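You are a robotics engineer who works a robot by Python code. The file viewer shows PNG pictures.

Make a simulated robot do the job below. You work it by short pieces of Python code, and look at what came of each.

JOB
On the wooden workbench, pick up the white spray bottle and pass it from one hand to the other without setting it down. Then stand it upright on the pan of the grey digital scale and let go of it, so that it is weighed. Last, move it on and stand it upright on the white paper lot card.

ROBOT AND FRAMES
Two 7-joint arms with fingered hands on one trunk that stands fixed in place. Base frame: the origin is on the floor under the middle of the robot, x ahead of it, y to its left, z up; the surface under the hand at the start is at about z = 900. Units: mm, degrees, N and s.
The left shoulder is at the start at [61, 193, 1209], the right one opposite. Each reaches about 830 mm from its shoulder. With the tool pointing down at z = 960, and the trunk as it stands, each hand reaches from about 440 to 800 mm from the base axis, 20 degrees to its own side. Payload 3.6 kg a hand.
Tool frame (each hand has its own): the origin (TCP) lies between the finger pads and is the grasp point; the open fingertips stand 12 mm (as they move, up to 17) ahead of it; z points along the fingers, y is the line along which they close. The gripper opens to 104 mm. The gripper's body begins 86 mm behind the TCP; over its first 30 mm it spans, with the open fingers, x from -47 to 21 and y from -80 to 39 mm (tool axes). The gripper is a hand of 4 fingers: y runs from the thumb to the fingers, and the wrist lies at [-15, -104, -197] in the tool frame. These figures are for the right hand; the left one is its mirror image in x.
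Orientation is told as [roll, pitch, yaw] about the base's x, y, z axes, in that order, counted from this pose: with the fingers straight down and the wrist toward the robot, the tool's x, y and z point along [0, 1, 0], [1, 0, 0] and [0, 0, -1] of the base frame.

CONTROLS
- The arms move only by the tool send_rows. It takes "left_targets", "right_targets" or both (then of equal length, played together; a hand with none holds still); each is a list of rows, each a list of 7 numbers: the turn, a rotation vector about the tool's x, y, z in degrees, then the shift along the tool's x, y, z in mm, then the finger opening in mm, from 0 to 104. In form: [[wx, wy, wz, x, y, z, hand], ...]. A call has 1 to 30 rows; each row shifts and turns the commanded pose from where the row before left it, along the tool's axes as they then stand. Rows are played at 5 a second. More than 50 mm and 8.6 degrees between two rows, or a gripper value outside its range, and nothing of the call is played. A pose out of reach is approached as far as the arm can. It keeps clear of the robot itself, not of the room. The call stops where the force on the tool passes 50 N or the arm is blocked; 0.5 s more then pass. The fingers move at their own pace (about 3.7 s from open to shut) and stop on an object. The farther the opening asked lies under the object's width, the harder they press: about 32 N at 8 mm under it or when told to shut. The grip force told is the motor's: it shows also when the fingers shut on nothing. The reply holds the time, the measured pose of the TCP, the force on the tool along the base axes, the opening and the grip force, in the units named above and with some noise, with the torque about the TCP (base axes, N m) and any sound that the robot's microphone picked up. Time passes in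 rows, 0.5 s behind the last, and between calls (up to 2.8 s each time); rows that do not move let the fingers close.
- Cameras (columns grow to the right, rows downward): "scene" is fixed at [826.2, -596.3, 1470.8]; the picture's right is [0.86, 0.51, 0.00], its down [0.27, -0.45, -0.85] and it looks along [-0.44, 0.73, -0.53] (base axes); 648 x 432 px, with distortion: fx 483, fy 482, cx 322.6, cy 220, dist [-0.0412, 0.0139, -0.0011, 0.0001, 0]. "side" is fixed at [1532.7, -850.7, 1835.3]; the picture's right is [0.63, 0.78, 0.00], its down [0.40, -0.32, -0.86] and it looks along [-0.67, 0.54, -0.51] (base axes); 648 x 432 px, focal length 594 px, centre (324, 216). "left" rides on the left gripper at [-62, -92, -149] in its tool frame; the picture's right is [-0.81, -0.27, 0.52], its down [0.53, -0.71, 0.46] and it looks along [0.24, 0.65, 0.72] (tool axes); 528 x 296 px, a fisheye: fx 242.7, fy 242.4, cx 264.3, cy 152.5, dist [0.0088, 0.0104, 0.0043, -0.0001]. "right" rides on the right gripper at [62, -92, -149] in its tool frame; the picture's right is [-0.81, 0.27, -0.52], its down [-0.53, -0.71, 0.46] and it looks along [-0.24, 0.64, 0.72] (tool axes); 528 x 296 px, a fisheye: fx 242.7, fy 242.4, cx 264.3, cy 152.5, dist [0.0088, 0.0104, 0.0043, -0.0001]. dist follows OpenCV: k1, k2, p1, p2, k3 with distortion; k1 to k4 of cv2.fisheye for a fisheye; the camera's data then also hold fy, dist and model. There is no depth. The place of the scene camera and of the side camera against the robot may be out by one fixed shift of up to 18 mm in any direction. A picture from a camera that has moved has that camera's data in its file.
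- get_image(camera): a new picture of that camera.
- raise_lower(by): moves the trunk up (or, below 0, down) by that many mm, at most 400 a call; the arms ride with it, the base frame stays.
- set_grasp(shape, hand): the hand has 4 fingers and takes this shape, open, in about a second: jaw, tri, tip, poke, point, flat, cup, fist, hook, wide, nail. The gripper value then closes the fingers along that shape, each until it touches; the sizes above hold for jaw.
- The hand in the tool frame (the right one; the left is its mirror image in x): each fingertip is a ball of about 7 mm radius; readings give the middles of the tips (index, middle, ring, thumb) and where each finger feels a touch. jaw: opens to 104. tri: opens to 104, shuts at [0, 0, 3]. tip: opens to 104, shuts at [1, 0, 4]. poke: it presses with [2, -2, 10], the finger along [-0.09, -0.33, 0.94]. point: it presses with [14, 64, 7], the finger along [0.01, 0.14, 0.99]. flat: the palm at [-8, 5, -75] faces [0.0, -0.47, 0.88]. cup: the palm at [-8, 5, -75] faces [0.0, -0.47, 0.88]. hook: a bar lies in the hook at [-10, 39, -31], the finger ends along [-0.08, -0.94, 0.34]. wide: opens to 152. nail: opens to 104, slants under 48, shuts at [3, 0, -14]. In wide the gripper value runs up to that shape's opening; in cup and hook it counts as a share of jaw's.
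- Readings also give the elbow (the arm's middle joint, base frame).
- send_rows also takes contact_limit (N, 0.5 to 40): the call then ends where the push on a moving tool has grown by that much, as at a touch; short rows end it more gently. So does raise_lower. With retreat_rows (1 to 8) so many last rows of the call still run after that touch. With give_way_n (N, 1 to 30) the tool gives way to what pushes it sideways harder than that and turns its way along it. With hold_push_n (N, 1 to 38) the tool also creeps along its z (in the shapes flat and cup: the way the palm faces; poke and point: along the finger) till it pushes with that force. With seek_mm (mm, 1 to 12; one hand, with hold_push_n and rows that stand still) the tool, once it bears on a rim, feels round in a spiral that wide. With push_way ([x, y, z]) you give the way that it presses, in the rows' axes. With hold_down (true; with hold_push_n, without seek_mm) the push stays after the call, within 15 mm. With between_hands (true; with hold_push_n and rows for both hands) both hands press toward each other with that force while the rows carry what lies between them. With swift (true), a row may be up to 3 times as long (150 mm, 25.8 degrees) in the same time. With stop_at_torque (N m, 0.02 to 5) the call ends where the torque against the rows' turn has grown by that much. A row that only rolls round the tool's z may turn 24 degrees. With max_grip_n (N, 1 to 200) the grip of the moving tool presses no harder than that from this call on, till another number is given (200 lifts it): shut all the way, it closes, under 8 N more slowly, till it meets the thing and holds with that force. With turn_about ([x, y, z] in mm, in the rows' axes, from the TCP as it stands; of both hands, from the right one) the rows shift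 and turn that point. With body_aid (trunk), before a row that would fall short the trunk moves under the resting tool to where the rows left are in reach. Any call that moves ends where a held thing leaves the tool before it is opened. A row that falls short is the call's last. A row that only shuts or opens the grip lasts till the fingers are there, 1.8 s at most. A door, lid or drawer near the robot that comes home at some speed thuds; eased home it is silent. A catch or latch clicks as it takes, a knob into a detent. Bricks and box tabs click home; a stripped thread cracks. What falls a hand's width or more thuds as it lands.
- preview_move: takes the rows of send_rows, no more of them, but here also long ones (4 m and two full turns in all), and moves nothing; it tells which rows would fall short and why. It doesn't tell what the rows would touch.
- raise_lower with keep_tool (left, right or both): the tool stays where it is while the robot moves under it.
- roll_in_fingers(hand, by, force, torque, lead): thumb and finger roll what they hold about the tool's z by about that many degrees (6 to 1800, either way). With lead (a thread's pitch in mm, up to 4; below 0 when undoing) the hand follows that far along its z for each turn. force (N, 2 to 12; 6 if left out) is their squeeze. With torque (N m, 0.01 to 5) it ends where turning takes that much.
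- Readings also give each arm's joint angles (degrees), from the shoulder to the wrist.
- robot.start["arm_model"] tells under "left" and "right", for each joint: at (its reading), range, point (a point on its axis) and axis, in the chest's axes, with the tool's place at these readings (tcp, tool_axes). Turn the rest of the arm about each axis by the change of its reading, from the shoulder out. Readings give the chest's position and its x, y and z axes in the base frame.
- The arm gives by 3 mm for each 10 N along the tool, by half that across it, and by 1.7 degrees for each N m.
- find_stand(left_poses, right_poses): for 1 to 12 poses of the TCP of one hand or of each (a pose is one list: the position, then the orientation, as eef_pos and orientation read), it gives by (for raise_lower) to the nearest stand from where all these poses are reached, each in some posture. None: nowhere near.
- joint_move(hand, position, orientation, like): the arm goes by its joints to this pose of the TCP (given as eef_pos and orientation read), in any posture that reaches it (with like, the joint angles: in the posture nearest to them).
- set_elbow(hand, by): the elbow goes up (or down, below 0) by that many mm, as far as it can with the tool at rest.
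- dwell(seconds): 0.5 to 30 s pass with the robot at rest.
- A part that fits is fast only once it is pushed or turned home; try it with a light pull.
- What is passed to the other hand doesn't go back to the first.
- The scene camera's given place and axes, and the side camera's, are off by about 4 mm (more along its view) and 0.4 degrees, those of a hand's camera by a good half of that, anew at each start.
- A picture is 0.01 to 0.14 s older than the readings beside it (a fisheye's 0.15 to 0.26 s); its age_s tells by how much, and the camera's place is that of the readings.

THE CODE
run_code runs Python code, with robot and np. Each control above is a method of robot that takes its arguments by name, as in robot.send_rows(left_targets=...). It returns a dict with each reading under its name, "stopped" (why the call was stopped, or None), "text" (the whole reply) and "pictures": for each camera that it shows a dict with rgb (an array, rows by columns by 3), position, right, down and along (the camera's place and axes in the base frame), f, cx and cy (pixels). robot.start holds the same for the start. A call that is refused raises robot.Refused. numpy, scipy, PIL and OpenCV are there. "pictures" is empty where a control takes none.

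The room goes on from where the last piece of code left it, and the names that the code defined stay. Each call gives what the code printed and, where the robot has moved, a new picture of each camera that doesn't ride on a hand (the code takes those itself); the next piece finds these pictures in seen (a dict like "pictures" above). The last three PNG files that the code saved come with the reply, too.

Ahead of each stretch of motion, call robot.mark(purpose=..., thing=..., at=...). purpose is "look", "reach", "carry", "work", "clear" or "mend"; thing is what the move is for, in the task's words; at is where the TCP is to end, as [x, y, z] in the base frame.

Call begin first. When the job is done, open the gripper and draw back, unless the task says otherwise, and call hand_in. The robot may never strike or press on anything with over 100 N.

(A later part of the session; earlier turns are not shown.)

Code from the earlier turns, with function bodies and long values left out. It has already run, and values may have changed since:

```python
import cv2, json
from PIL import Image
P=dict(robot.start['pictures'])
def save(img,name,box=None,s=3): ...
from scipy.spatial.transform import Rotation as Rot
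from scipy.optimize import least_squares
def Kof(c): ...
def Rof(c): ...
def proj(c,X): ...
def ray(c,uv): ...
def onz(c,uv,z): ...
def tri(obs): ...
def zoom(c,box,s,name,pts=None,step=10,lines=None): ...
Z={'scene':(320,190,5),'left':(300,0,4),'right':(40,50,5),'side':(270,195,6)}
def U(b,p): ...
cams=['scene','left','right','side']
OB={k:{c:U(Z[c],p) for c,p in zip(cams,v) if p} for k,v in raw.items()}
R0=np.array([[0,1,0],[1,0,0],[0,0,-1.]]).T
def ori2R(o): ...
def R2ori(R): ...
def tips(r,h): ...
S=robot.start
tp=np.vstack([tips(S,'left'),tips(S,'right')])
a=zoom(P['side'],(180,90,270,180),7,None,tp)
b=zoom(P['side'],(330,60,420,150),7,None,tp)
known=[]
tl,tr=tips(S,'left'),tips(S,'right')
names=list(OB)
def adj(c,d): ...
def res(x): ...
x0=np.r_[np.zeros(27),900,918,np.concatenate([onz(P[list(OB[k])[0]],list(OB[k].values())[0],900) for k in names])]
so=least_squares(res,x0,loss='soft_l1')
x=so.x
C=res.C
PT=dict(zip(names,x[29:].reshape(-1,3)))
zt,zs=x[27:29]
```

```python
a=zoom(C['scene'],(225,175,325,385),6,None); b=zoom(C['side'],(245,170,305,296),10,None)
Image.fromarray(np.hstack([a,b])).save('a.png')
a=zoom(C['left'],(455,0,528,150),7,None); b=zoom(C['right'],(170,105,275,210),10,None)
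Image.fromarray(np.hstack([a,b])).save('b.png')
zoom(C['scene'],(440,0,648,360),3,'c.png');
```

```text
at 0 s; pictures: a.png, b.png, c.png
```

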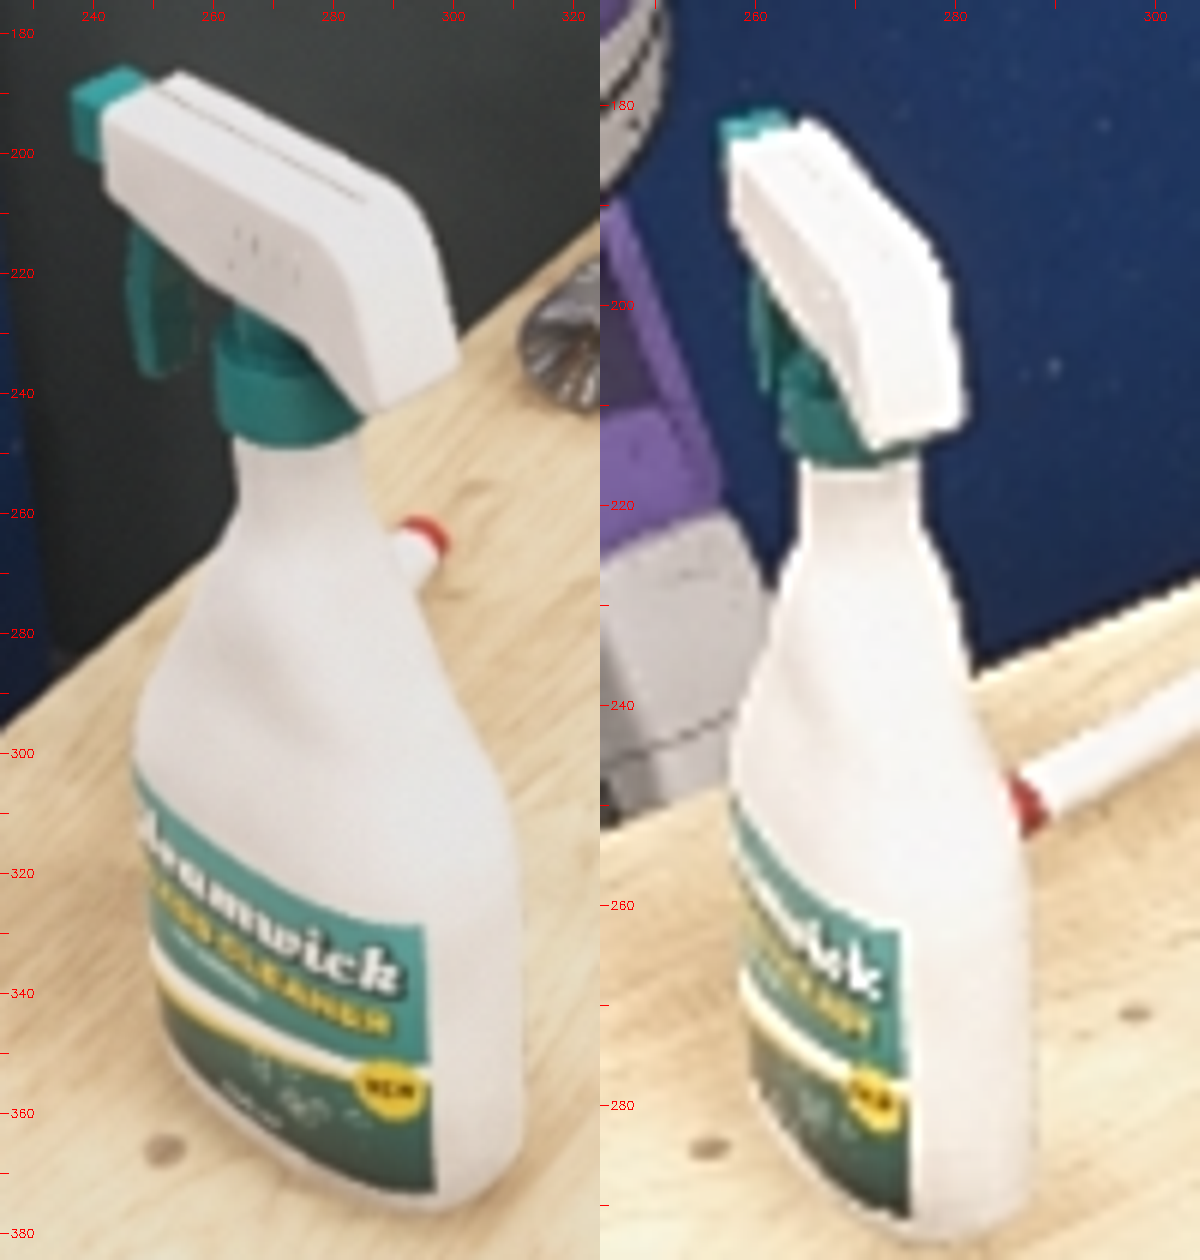

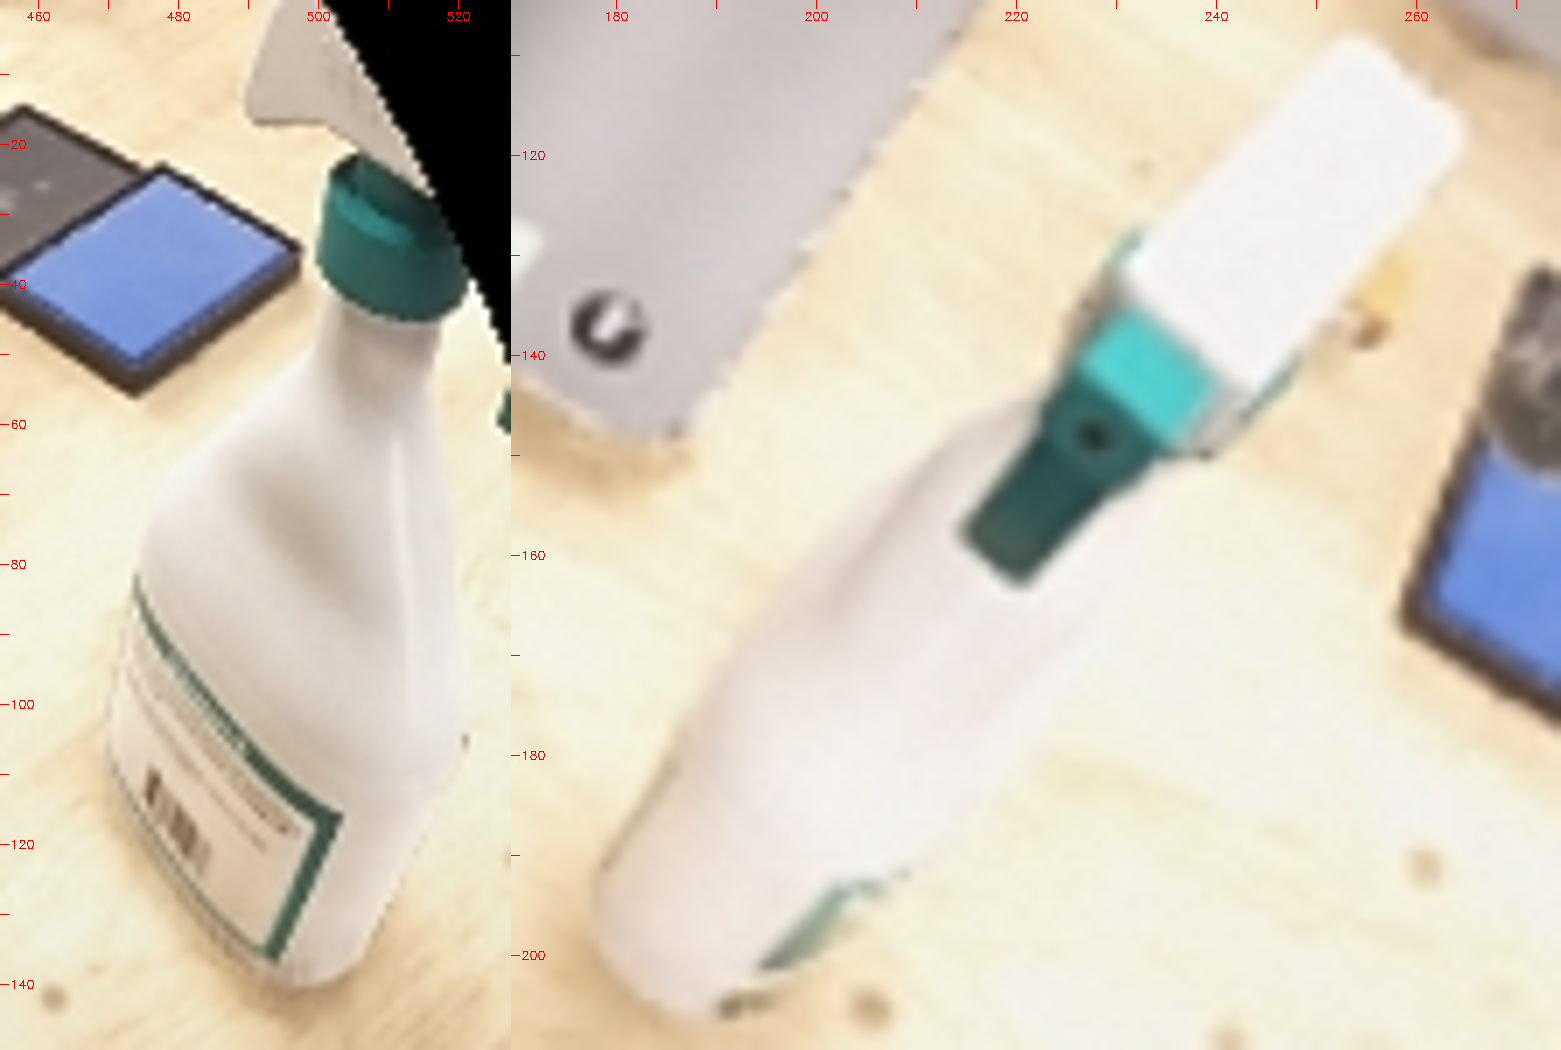

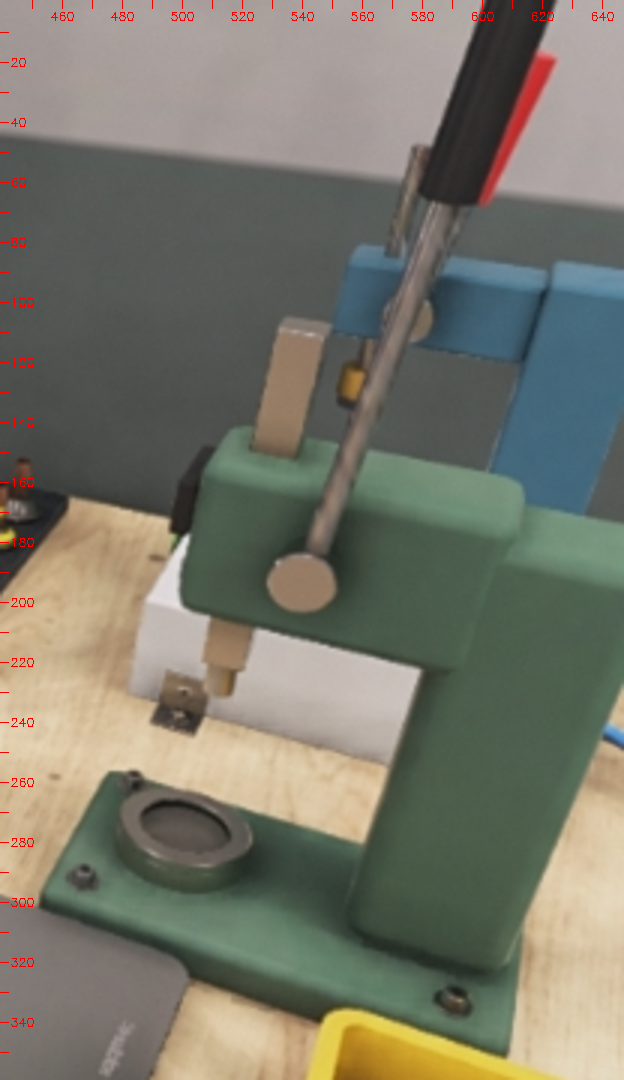

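```python
sc=lambda p:(C['scene'],U((225,175,6),p)); si=lambda p:(C['side'],U((245,170,10),(p[0]-600,p[1])))
le=lambda p:(C['left'],U((455,0,7),p)); ri=lambda p:(C['right'],U((170,105,10),(p[0]-511,p[1])))
print('noz top front -y',tri([sc((70,92)),si((720,122)),ri((1172,442))]))
print('noz top front +y',tri([sc((125,65)),si((778,108)),ri((1080,368))]))
print('head top front -y',tri([sc((103,110)),si((728,143)),ri((1250,392))]))
print('head top front +y',tri([sc((180,70)),si((810,118)),ri((1122,270))]))
print('head tail -y',tri([sc((375,415)),si((875,450))]))
print('head tail +y',tri([sc((460,365)),si((965,425)),le((252,124))]))
print('trigger tip -y',tri([sc((145,378)),si((765,392)),ri((1022,587))]))
print('collar mid',tri([sc((290,375)),si((850,415)),le((395,240))]))
print('neck',tri([sc((303,500)),si((860,520)),le((375,365))]))
print('label top',tri([sc((422,925)),si((900,930))]))
print('label bot',tri([sc((436,1192)),si((911,1218))]))
print('new',tri([sc((392,1090)),si((873,1100))]))
print('back label top',tri([le((342,815)),ri((680,760))]))
print('back label bot',tri([le((277,962)),ri((603,870))]))
s2=lambda p:(C['scene'],U((440,0,3),p)); i2=lambda p:(C['side'],U((380,90,4),p))
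print('hub',tri([s2((301,582)),i2((195,496))]))
print('ramtop',tri([s2((304,326)),i2((235,291))]))
print('handle bot',tri([s2((450,198)),i2((262,220))]))
print('head corner',tri([s2((184,603)),i2((154,510))]))
print('head corner top',tri([s2((208,465)),i2((163,395))]))
print('base corner',tri([s2((42,890)),i2((50,742))]))
```

```text
noz top front -y (array([ 458.9, -178.9, 1168.5]), [[0.4, 0.0], [-0.3, -0.0], [-0.2, -0.1]])
noz top front +y (array([ 461.4, -164.2, 1168.5]), [[0.0, 0.3], [-0.4, -0.0], [-0.4, -0.7]])
head top front -y (array([ 471.6, -184.5, 1169.9]), [[-0.2, 0.3], [-0.1, -0.0], [-0.2, -0.4]])
head top front +y (array([ 475.6, -163.3, 1171.1]), [[-0.1, 0.1], [0.0, 0.0], [-0.0, -0.1]])
head tail -y (array([ 546.1, -195.8, 1124.9]), [[-0.1, 0.9], [0.1, -0.4]])
head tail +y (array([ 551.5, -175. , 1126.9]), [[-1.2, 1.0], [-0.2, -0.6], [-1.5, 0.0]])
trigger tip -y (array([ 474. , -180.5, 1101.4]), [[0.6, 0.0], [-0.3, -0.1], [-0.1, 0.1]])
collar mid (array([ 514.7, -181.7, 1115.3]), [[0.3, 1.1], [0.1, -0.6], [0.2, 0.1]])
neck (array([ 513.9, -180.5, 1083.4]), [[-0.6, -0.2], [-0.1, 0.1], [-0.6, -0.0]])
label top (array([ 559.4, -205. ,  999.1]), [[0.0, -0.2], [-0.1, 0.1]])
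label bot (array([ 562. , -207.6,  915.2]), [[-0.0, 0.1], [0.0, -0.0]])
new (array([ 553.1, -211. ,  947.9]), [[-0.1, 0.1], [0.0, -0.0]])
back label top (array([ 475.9, -153.8,  986.8]), [[-0.3, -0.8], [-0.5, 0.5]])
back label bot (array([ 476.5, -153.3,  919.8]), [[-0.4, -1.1], [-0.7, 0.7]])
hub (array([ 790.5,   64.5, 1142.1]), [[0.0, 0.3], [0.0, -0.2]])
ramtop (array([ 760.2,  117.4, 1243. ]), [[0.1, 0.3], [-0.0, -0.2]])
handle bot (array([ 807.2,   74.4, 1315.8]), [[0.2, 1.2], [-0.1, -0.6]])
head corner (array([ 738.8,   91.3, 1100.8]), [[0.1, 1.5], [0.1, -0.9]])
head corner top (array([ 735.5,   93.2, 1175.6]), [[0.1, 1.1], [0.0, -0.7]])
base corner (array([703.1,  54.7, 924.9]), [[-0.1, 0.7], [0.2, -0.4]])
at 0 s; pictures: none, as the robot has not moved
```

```python
byaw=-9.
def Rz(a): return Rot.from_euler('z',a,degrees=True).as_matrix()
# profile: h, centre offset along the long axis, half length, half width, exponent
prof=[(0,0,46,25,2.6),(8,0,51,29,2.6),(50,0,51,29,2.6),(100,0,50,28,2.6),(120,0,46,25,2.5),(145,-2,32,19,2.3),(170,-4,20,16,2),(182,-5,14,14,2),(203,-5,14,14,2),(204,-5,17,17,2),(222,-5,17,17,2)]
def bottle_lines(pos,R):
    t=np.linspace(0,2*np.pi,49);L=[]
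    for h,o,a,b,n in prof:
        L.append(np.c_[o+a*np.sign(np.cos(t))*abs(np.cos(t))**(2/n),b*np.sign(np.sin(t))*abs(np.sin(t))**(2/n),h+0*t])
    hd=np.array([(-46,270),(10,269),(20,261),(31,226),(24,225),(10,233),(-20,239),(-46,250),(-46,270)],float)
    for s in(-11.5,11.5): L.append(np.c_[hd[:,0],s+0*hd[:,0],hd[:,1]])
    for s in(-7,7):
        L.append(np.array([(-46,s,268),(-60,s,268),(-60,s,253),(-46,s,253)],float)); L.append(np.array([(-34,s,245),(-44,s,222),(-45,s,200)],float))
    return [l@R.T+pos for l in L]
B0=np.array([519,-181,901.])
def showB(B0,byaw):
    L=bottle_lines(B0,Rz(byaw))
    a=zoom(C['scene'],(225,175,325,385),6,None,lines=L); b=zoom(C['side'],(245,170,305,296),10,None,lines=L)
    Image.fromarray(np.hstack([a,b])).save('a.png')
    a=zoom(C['left'],(455,0,528,150),7,None,lines=L); b=zoom(C['right'],(170,105,275,210),10,None,lines=L)
    Image.fromarray(np.hstack([a,b])).save('b.png')
showB(B0,byaw)
```

```text
at 0 s; pictures: a.png, b.png
```

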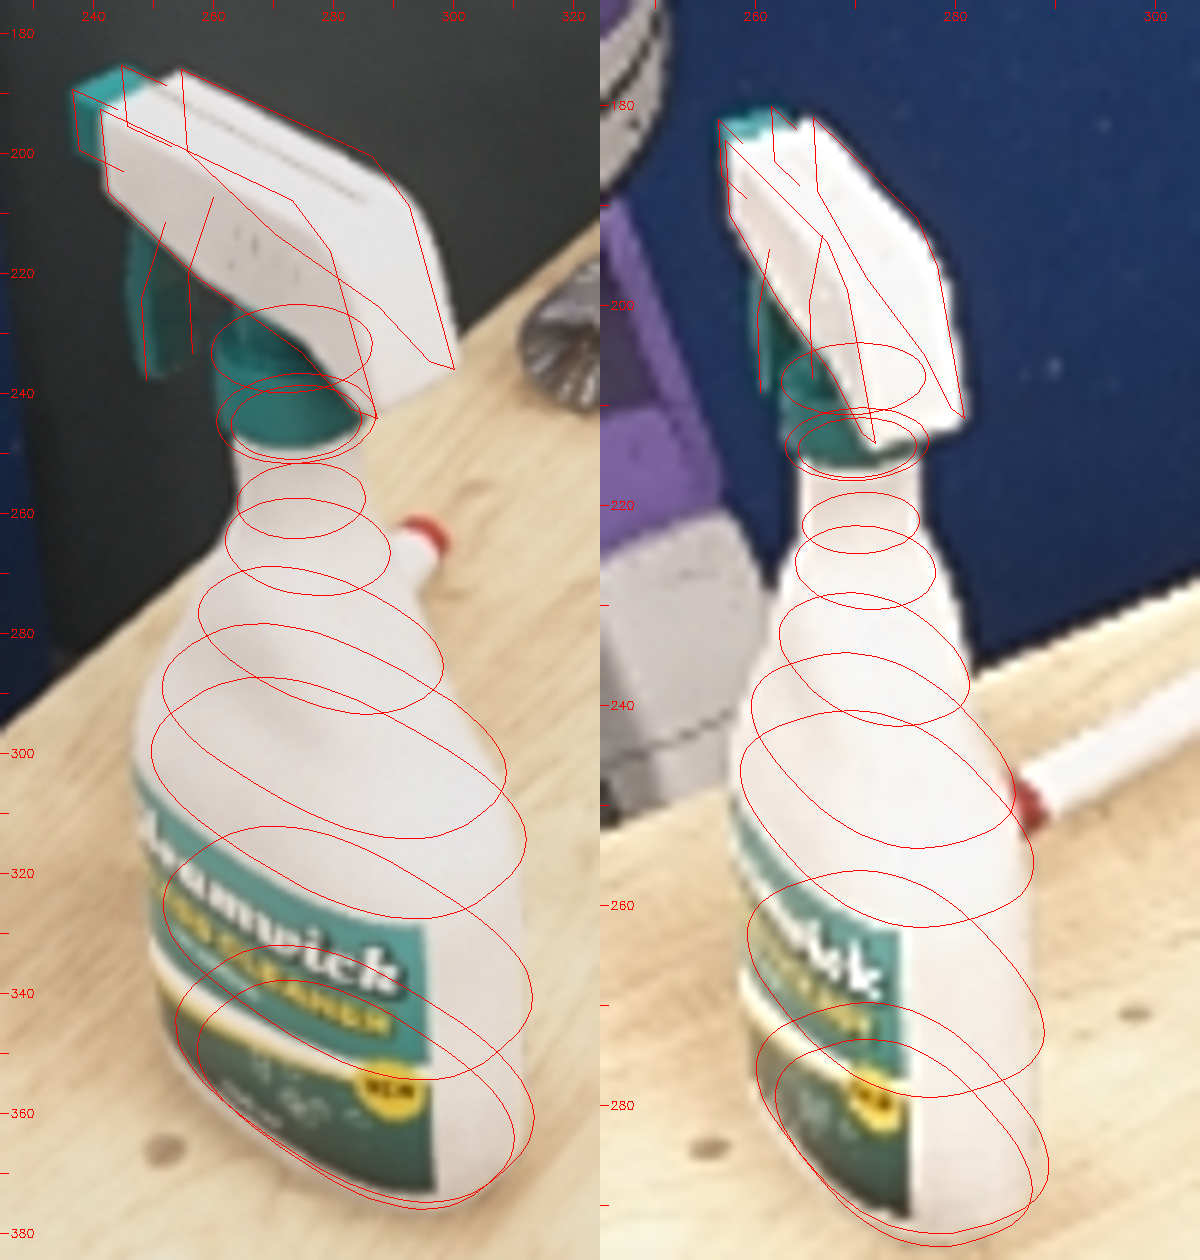

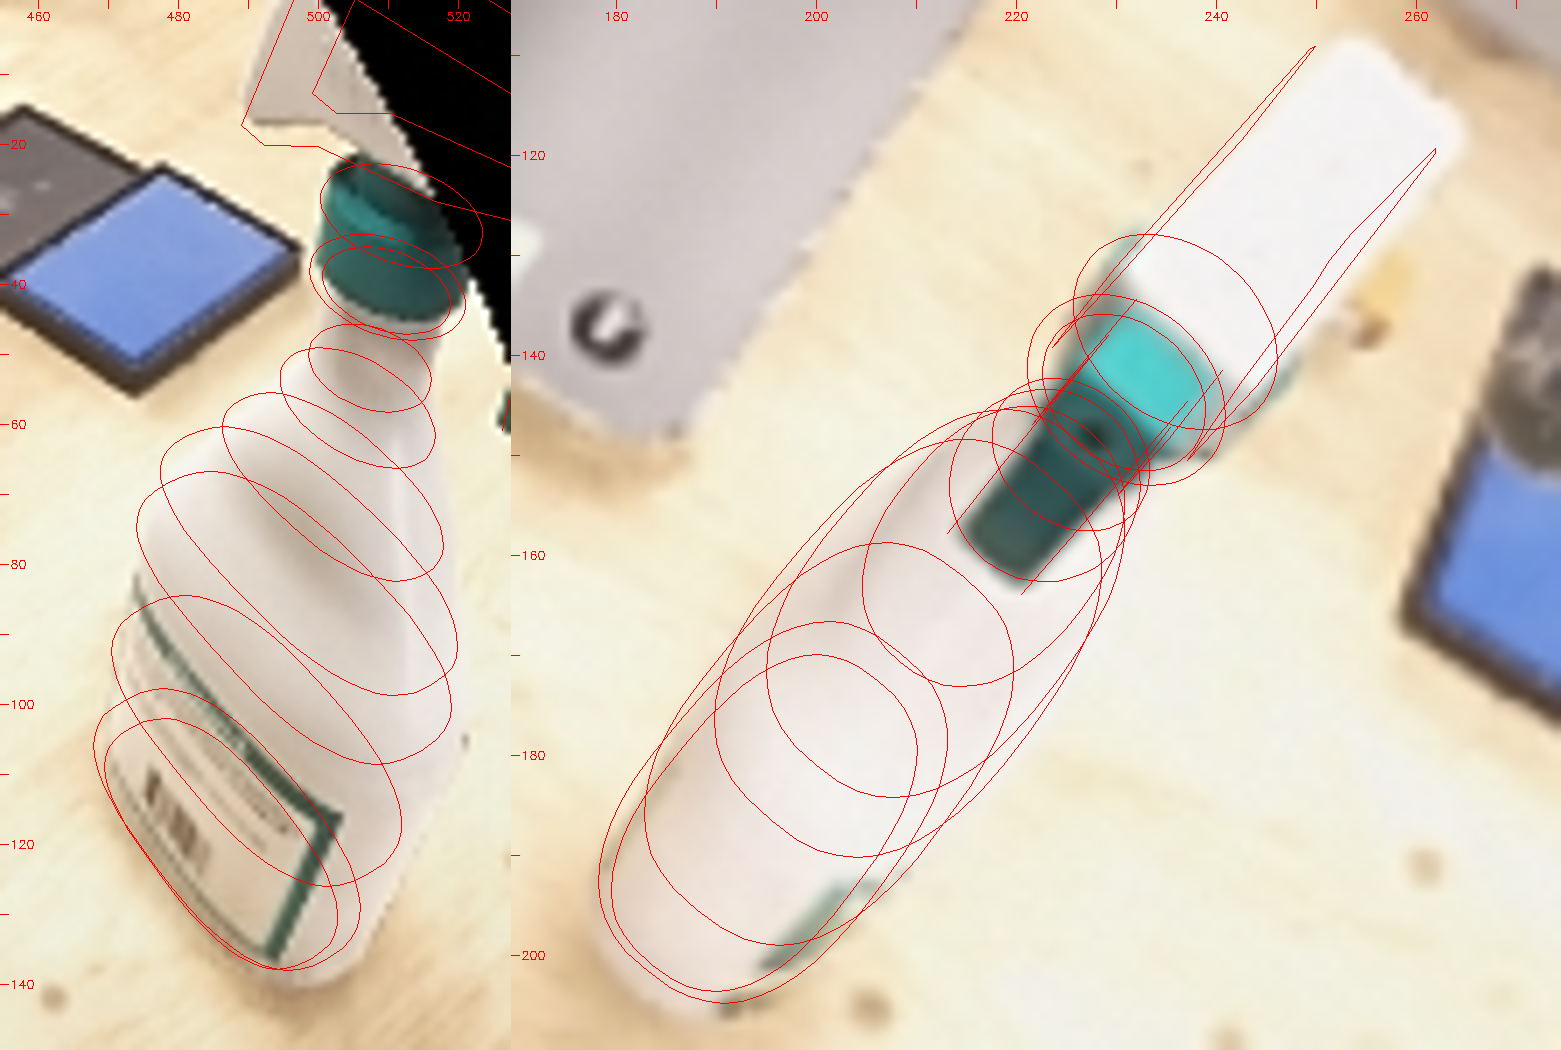

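```python
prof=[(0,0,48,25,2.6),(8,0,53,28.5,2.6),(50,0,53,28.5,2.6),(100,0,52,28,2.6),(120,0,47,25,2.5),(145,0,33,19,2.3),(170,0,20,16,2),(182,0,14,14,2),(205,0,14,14,2),(206,0,16.5,16.5,2),(223,0,16.5,16.5,2)]
def bottle_lines(pos,R):
    t=np.linspace(0,2*np.pi,49);L=[]
    for h,o,a,b,n in prof:
        L.append(np.c_[o+a*np.sign(np.cos(t))*abs(np.cos(t))**(2/n),b*np.sign(np.sin(t))*abs(np.sin(t))**(2/n),h+0*t])
    hd=np.array([(-41,270),(15,269),(25,261),(36,226),(29,226),(15,233),(-15,239),(-41,250),(-41,270)],float)
    for s in(-11.5,11.5): L.append(np.c_[hd[:,0],s+0*hd[:,0],hd[:,1]])
    for s in(-7,7):
        L.append(np.array([(-41,s,268),(-55,s,268),(-55,s,253),(-41,s,253)],float)); L.append(np.array([(-33,s,245),(-42,s,222),(-41,s,200)],float))
    return [l@R.T+pos for l in L]
B0=np.array([514,-181,901.])
def sideR(hand,yaw,tilt):
    z=np.array([np.cos(np.radians(tilt)),0,-np.sin(np.radians(tilt))]); y=np.array([0,-1. if hand=='right' else 1.,0])
    return Rz(yaw)@np.c_[np.cross(y,z),y,z]
def rows_from(poses,p,R):
    out=[]
    for q,Q,w in poses:
        out.append(list(Rot.from_matrix(R.T@Q).as_rotvec(degrees=True))+list(R.T@(np.array(q)-p))+[float(w)]); p=np.array(q,float);R=Q
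    return [[float(v) for v in r] for r in out]
def lin(p,R,q,Q,n,w):
    rv=Rot.from_matrix(R.T@Q).as_rotvec()
    return [(p+(np.array(q)-p)*s,R@Rot.from_rotvec(rv*s).as_matrix(),w) for s in np.arange(1,n+1)/n]
pr,Rr=np.array(S['right_eef_pos']),ori2R(S['right_orientation']); pl,Rl=np.array(S['left_eef_pos']),ori2R(S['left_orientation'])
for tilt in (20,35,45):
    Q=sideR('right',-9,tilt); g=B0+[0,0,92]; pre=g-Q[:,2]*90
    print(tilt,R2ori(Q),'wrist',g+Q@[-15,-104,-197],pre+Q@[-15,-104,-197])
    print(robot.find_stand(right_poses=[list(pre)+list(R2ori(Q)),list(g)+list(R2ori(Q))])['text'])
    print(robot.preview_move(right_targets=rows_from(lin(pr,Rr,pre,Q,18,104)+lin(pre,Q,g,Q,4,104),pr,Rr))['text'])
ps=lin(pl,Rl,[520,-60,1220],ori2R([0,0,-50]),10,60)+lin(np.array([520,-60,1220.]),ori2R([0,0,-50]),[690,-40,1174],ori2R([0,0,-60]),8,60)+lin(np.array([690,-40,1174.]),ori2R([0,0,-60]),[541,160,1156],ori2R([0,0,-95]),10,60)
r=robot.preview_move(left_targets=rows_from(ps,pl,Rl)); print(r)
```

```text
20 [ 70.   0. -99.] wrist [ 342.36  -48.52 1046.28] [ 258.83  -35.29 1077.06]
by: 0.0
right hand would fall short: row 4, 5, 6, 7, 8, 9, 10, 11, 12, 13, 14, 15, 16, 17, 18, 19, 20, 21, 22 (row 4: joint 4 at its end (1 is at the shoulder); short by 10.0 mm and 5.0 degrees; another posture of the arm reaches the last pose; with body_aid the robot looks for a place from which the rows are in reach)
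right fingertips at the last pose, as now bent (base frame): [[508.0, -239.0, 998.0], [504.0, -239.0, 982.0], [494.0, -238.0, 967.0], [524.0, -123.0, 993.0]]
35 [ 55.   0. -99.] wrist [ 362.39  -51.69 1093.71] [ 289.57  -40.16 1145.33]
by: 0.0
right hand would fall short: row 5, 6, 7, 8, 9, 10, 11, 12, 13, 14, 15, 16, 17, 18, 19, 20, 21, 22 (row 5: joint 4 at its end (1 is at the shoulder); short by 11.0 mm and 5.0 degrees; another posture of the arm reaches the last pose; with body_aid the robot looks for a place from which the rows are in reach)
right fingertips at the last pose, as now bent (base frame): [[510.0, -240.0, 997.0], [501.0, -239.0, 982.0], [488.0, -237.0, 971.0], [524.0, -124.0, 992.0]]
45 [ 45.   0. -99.] wrist [ 382.21  -54.83 1121.69] [ 319.35  -44.87 1185.33]
by: 0.0
right hand would fall short: row 6, 7, 8, 9, 10, 11, 12, 13, 14, 15, 16, 17, 18, 20 (row 6: joint 4 at its end (1 is at the shoulder); short by 6.0 mm and 3.0 degrees; another posture of the arm reaches the last pose; with body_aid the robot looks for a place from which the rows are in reach)
right fingertips at the last pose, as now bent (base frame): [[510.0, -240.0, 996.0], [499.0, -239.0, 983.0], [484.0, -237.0, 974.0], [524.0, -123.0, 992.0]]
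{'stopped': None, 'text': 'left hand would fall short: row 8, 9, 10, 12, 13, 14, 15, 16, 17, 18 (row 8: joint 2 at its end (1 is at the shoulder); short by 24.0 mm and 4.0 degrees; another posture of the arm reaches the last pose; with body_aid the robot looks for a place from which the rows are in reach)\nleft fingertips at the last pose, as now bent (base frame): [[528.0, 103.0, 1153.0], [545.0, 100.0, 1152.0], [562.0, 98.0, 1156.0], [545.0, 219.0, 1154.0]]', 'left hand would fall short': 'row 8, 9, 10, 12, 13, 14, 15, 16, 17, 18 (row 8: joint 2 at its end (1 is at the shoulder); short by 24.0 mm and 4.0 degrees; another posture of the arm reaches the last pose; with body_aid the robot looks for a place from which the rows are in reach)', 'left fingertips at the last pose, as now bent (base frame)': [[528.0, 103.0, 1153.0], [545.0, 100.0, 1152.0], [562.0, 98.0, 1156.0], [545.0, 219.0, 1154.0]], 'pictures': {}}
at 0 s; pictures: scene, side
```

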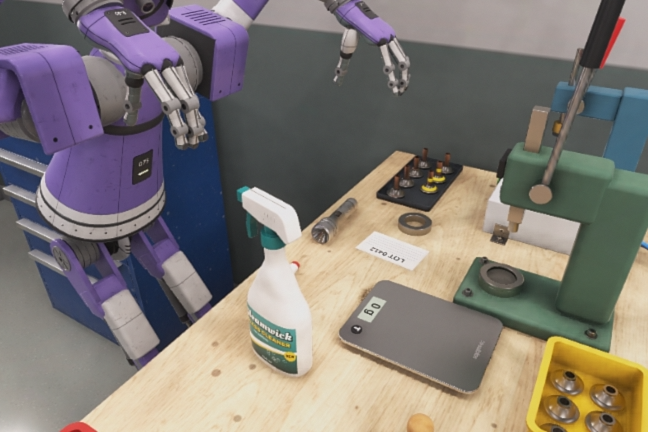

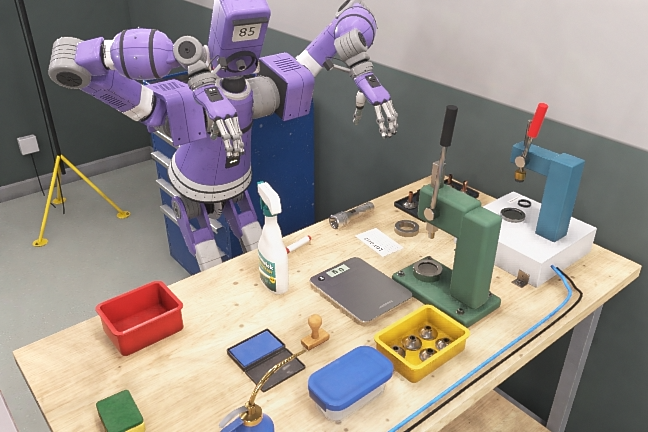

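```python
AM=S['arm_model']
chest=(np.array(S['chest position']),np.array(S['chest axes']).T)
def rod(a,t):
    K=np.array([[0,-a[2],a[1]],[a[2],0,-a[0]],[-a[1],a[0],0]]); return np.eye(3)+np.sin(t)*K+(1-np.cos(t))*K@K
MM={h:dict(at=np.array(m['at']),pt=np.array(m['point']),ax=np.array(m['axis'])/np.linalg.norm(m['axis'],axis=1)[:,None],tcp=np.array(m['tcp']),R=np.array(m['tool_axes']).T,rg=np.array(m['range'])) for h,m in AM.items()}
def fk(h,q,ch=None,full=False):
    ch=ch or chest; m=MM[h]; R=ch[1].copy(); t=ch[0].copy(); pts=[];axs=[]
    for i in range(7):
        pts.append(R@m['pt'][i]+t); axs.append(R@m['ax'][i])
        Ri=rod(m['ax'][i],np.radians(q[i]-m['at'][i])); t=t+R@(m['pt'][i]-Ri@m['pt'][i]); R=R@Ri
    p=R@m['tcp']+t; Q=R@m['R']
    return (p,Q,np.array(pts),np.array(axs)) if full else (p,Q)
def ik(h,p,Q,q0,ch=None,it=60,mg=0):
    q=np.array(q0,float); rg=MM[h]['rg']
    for k in range(it):
        a,A,pts,axs=fk(h,q,ch,True)
        e=np.r_[(p-a)/300,cv2.Rodrigues(Q@A.T)[0].ravel()]
        if np.linalg.norm(e)<1e-3: return q,True
        J=np.vstack([np.cross(axs,a-pts).T/300,axs.T])
        for _ in range(2):
            dq=np.degrees(J.T@np.linalg.solve(J@J.T+1e-3*np.eye(6),e))
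            bad=((q<=rg[:,0]+mg+1e-6)&(dq<0))|((q>=rg[:,1]-mg-1e-6)&(dq>0))
            if not bad.any(): break
            J[:,bad]=0
        dq*=min(1,25/max(abs(dq).max(),1e-9)); q=np.clip(q+dq,rg[:,0]+mg,rg[:,1]-mg)
    return q,False
def margin(h,q): rg=MM[h]['rg']; return min((q-rg[:,0]).min(),(rg[:,1]-q).min())
rng=np.random.default_rng(0)
def sols(h,p,Q,n=60,ch=None):
    rg=MM[h]['rg'];o=[]
    for i in range(n):
        q,ok=ik(h,np.array(p,float),Q,rng.uniform(rg[:,0],rg[:,1]),ch,40)
        if ok:o.append(q)
    return o
def report(tag,h,p,Q,ch=None):
    o=sols(h,p,Q,ch=ch); print(tag,len(o))
    for sg in(1,-1):
        oo=[q for q in o if q[5]*sg>0 and q[1]>-20]
        if oo:
            q=max(oo,key=lambda q:margin(h,q)); print('   best',q.round(),round(margin(h,q)),'elbow',fk(h,q,ch,True)[2][3].round())
    if o:
        q=min(o,key=lambda q:np.linalg.norm(q-MM[h]['at'])); print('   near',q.round(),round(margin(h,q)),'elbow',fk(h,q,ch,True)[2][3].round())
print(fk('right',MM['right']['at'],full=True)[:3])
for tilt in(20,45): report('R body %d'%tilt,'right',B0+[0,0,92],sideR('right',-9,tilt))
report('R top','right',B0+[-5,0,255],ori2R([0,0,81]))
report('L top scale','left',[690,-40,1174],ori2R([0,0,-60]))
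report('L top card','left',[541,160,1156],ori2R([0,0,-95]))
report('L side scale','left',[690,-40,1010],sideR('left',-50,25))
report('L side card','left',[546,160,992],sideR('left',-15,25))
report('L side hand','left',[520,-60,1060],sideR('left',-60,25))
```

```text
(array([ 368.22, -201.17, 1241.9 ]), array([[ 0.,  1.,  0.],
       [ 1., -0.,  0.],
       [ 0.,  0., -1.]]), array([[  60.39, -124.  , 1208.64],
       [  60.37, -192.  , 1208.64],
       [  56.66, -266.6 , 1265.11],
       [  70.79, -430.21, 1411.98],
       [ 141.75, -369.32, 1436.45],
       [ 263.67, -216.15, 1439.11],
       [ 296.79, -216.16, 1395.21]]))
R body 20 25
   best [ 30.  -4. -27. 119. 111.  87. -51.] 19 elbow [ 117. -159.  902.]
   best [ 31.  -2. -27. 119. -68. -88. 130.] 21 elbow [ 121. -166.  902.]
   near [ 26. -14. -20. 119. 106.  76. -55.] 9 elbow [  95. -109.  908.]
R body 45 34
   best [ 133.   22. -128.  118. -117.  103.   30.] 12 elbow [ 348. -290. 1286.]
   best [ 132.   23. -127.  118.   62. -104. -151.] 11 elbow [ 348. -294. 1281.]
   near [ 39. -23. -12. 118. 111.  93. -85.] 0 elbow [158. -64. 939.]
R top 34
   best [118.  51. -68.  86. -64.  87. 140.] 28 elbow [ 279. -416. 1232.]
   best [ 143.   51. -107.   86.  135.  -73.  -50.] 27 elbow [ 254. -418. 1306.]
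   near [-10. 147.  23.  86.  -3.  61. 101.] 0 elbow [ 233. -352. 1416.]
L top scale 0
L top card 32
   best [134.  40. -96.  68. -45.  85. 116.] 30 elbow [ 304.  372. 1291.]
   best [ 139.   39. -107.   68.  142.  -82.  -68.] 22 elbow [ 299.  369. 1311.]
   near [-35. 143.  62.  68. 151. -79. -73.] 4 elbow [ 294.  362. 1333.]
L side scale 10
   best [ 81.  19. -66.  87.  -1. -56. 138.] 34 elbow [ 321.  267. 1051.]
   near [ 55. -14. -14.  87. -13. -50.  81.] 9 elbow [237. 112. 963.]
L side card 43
   best [ 33.  11. -25. 125. 142.  80. -62.] 19 elbow [134. 240. 908.]
   best [ 51.  33. -49. 125. -26. -96. 143.] 19 elbow [199. 343. 971.]
   near [ 41.  23. -36. 125. -33. -89. 131.] 19 elbow [166. 300. 934.]
L side hand 20
   best [ 74.  28. -65. 127.   1. -76. 134.] 17 elbow [ 288.  316. 1031.]
   near [ 45.   3. -33. 127.  -6. -74.  92.] 17 elbow [192. 192. 924.]
at 0 s; pictures: none, as the robot has not moved
```

```python
def headR(hand,byaw,lean):
    # thumb on the outer side, fingers leaning forward along the bottle's axis by lean
    z=np.array([np.sin(np.radians(lean)),0,-np.cos(np.radians(lean))]); y=np.array([0,1. if hand=='right' else -1.,0])
    return Rz(byaw)@np.c_[np.cross(y,z),y,z]
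def pv(h,ps,p,R):
    r=robot.preview_move(**{h+'_targets':rows_from(ps,p,R)}); return r['text'].split('\n')[0][:330]
g=B0+[0,0,255]
for lean in(0,25,45):
    Q=headR('right',-9,lean); pre=g-Q[:,2]*70
    print('outer',lean,pv('right',lin(pr,Rr,pre,Q,14,104)+lin(pre,Q,g,Q,3,104)+lin(g,Q,g+[0,0,70],Q,3,104),pr,Rr)); report('','right',g,Q)
for tilt in(90,70,50):
    Q=sideR('right',-9,tilt); pre=g-Q[:,2]*70
    print('inner',tilt,pv('right',lin(pr,Rr,pre,Q,14,104)+lin(pre,Q,g,Q,3,104)+lin(g,Q,g+[0,0,70],Q,3,104),pr,Rr)); report('','right',g,Q)
for lean in(25,40):
    report('L hand %d'%lean,'left',[520,-40,1230],headR('left',30,lean))
    report('L scale','left',[685,-40,1174],headR('left',20,lean))
    report('L card','left',[546,160,1156],headR('left',-5,lean))
```

```text
outer 0 right hand would fall short: row 9, 10, 11, 12, 13, 14, 16 (row 9: joint 1, 7 at its end (1 is at the shoulder); short by 9.0 mm and 5.0 degrees; another posture of the arm reaches the last pose; with body_aid the robot looks for a place from which the rows are in reach)
 36
   best [126.  51. -81.  84. -58.  82. 136.] 33 elbow [ 272. -417. 1258.]
   best [117.  50. -67.  84. 115. -88. -41.] 27 elbow [ 282. -412. 1231.]
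   near [-11. 147.  24.  84.  -4.  61. 101.] 0 elbow [ 237. -352. 1412.]
outer 25 right hand would fall short: row 9, 10, 11, 12, 13, 14, 16, 18, 20 (row 9: joint 7 at its end (1 is at the shoulder); short by 7.0 mm and 5.0 degrees; another posture of the arm reaches the last pose; with body_aid the robot looks for a place from which the rows are in reach)
 32
   best [117.  61. -68. 108. -79.  69. 139.] 33 elbow [ 233. -453. 1226.]
   best [ 95.  52. -38. 108.  90. -85. -39.] 30 elbow [ 261. -428. 1163.]
   near [  5. 147.  12. 108.   2.  31.  82.] 0 elbow [ 174. -357. 1450.]
outer 45 right hand would fall short: row 10, 11, 12, 13, 14, 19, 20 (row 10: joint 7 at its end (1 is at the shoulder); short by 4.0 mm and 3.0 degrees; another posture of the arm reaches the last pose; with body_aid the robot looks for a place from which the rows are in reach)
 34
   best [  4. 125.  26. 124. -78.  18. 140.] 20 elbow [ 152. -440. 1376.]
   best [-33. 110.  73. 124.  87. -42. -36.] 20 elbow [ 176. -476. 1272.]
   near [  12.  147.    5.  124. -122.   -9. -166.] 0 elbow [ 144. -360. 1460.]
inner 90 right hand would fall short: row 10, 11, 12, 13, 14 (row 10: joint 2, 6 at its end (1 is at the shoulder); short by 4.0 mm and 2.0 degrees; another posture of the arm reaches the last pose; with body_aid the robot looks for a place from which the rows are in reach)
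 7
   best [ 165.    8. -147.   82.  -54.   95.  -44.] 0 elbow [ 277. -218. 1434.]
   best [ 150.   21. -118.   82.  105. -115.  146.] 0 elbow [ 313. -281. 1371.]
   near [ 150.   21. -118.   82.  -76.  115.  -34.] 0 elbow [ 313. -282. 1370.]
inner 70 right hand would fall short: row 13, 14, 19, 20 (row 13: joint 2, 6 at its end (1 is at the shoulder); short by 10.0 mm and 7.0 degrees; another posture of the arm reaches the last pose; with body_aid the robot looks for a place from which the rows are in reach)
 6
   best [ 156.   25. -121.  100.  -83.  105.  -14.] 10 elbow [ 289. -299. 1394.]
   best [ 151.   27. -114.  100.   93. -111.  167.] 4 elbow [ 301. -311. 1371.]
   near [ 156.   25. -121.  100.  -83.  105.  -14.] 10 elbow [ 289. -299. 1394.]
inner 50 right hand would fall short: row 14, 20 (row 14: joint 2, 6 at its end (1 is at the shoulder); short by 8.0 mm and 8.0 degrees; another posture of the arm reaches the last pose; with body_aid the robot looks for a place from which the rows are in reach)
 11
   best [ 150.   29. -113.  115. -101.  111.    7.] 4 elbow [ 300. -322. 1364.]
   best [ 160.   24. -125.  115.   86. -100. -172.] 0 elbow [ 279. -298. 1407.]
   near [ 146.   31. -109.  115. -103.  115.    6.] 0 elbow [ 306. -327. 1348.]
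L hand 25 17
   best [ 127.   19.  -67.   97. -107.   86. -171.] 1 elbow [ 354.  269. 1287.]
   best [132.  21. -74.  97.  77. -81.  11.] 34 elbow [ 345.  278. 1309.]
   near [115.  12. -51.  97.  61. -99.   4.] 16 elbow [ 370.  236. 1231.]
L scale 17
   best [ 149.   -0. -138.   51.  -25.   41.  129.] 9 elbow [ 330.  173. 1367.]
   best [ 136.    7. -103.   51.  112.  -52.  -36.] 30 elbow [ 354.  205. 1318.]
   near [113.   1. -47.  51.  59. -78. -38.] 24 elbow [ 373.  179. 1223.]
L card 34
   best [101.  46. -44.  94. -82.  86. 123.] 29 elbow [ 291.  403. 1174.]
   best [117.  53. -70.  94. 110. -72. -61.] 43 elbow [ 269.  426. 1229.]
   near [ -7. 147.  21.  94.   2.  44.  72.] 0 elbow [ 221.  354. 1424.]
L hand 40 12
   best [ 127.   18.  -69.  106. -120.   90. -170.] 2 elbow [ 356.  262. 1285.]
   best [131.  19. -74. 106.  63. -86.  13.] 29 elbow [ 350.  268. 1303.]
   near [ 112.   10.  -52.  106.   46. -104.   -0.] 11 elbow [ 372.  222. 1214.]
L scale 16
   best [120.  13. -74.  69.  64. -62. -24.] 36 elbow [ 369.  234. 1246.]
   near [104.   3. -43.  70.  41. -77. -37.] 26 elbow [ 372.  189. 1173.]
L card 33
   best [112.  61. -67. 107. -78.  59. 118.] 37 elbow [ 237.  452. 1213.]
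   best [109.  60. -63. 107. 101. -60. -62.] 37 elbow [ 239.  450. 1206.]
   near [  1. 147.  13. 107.  23.  27.  43.] 0 elbow [ 192.  358. 1440.]
at 0 s; pictures: scene, side
```

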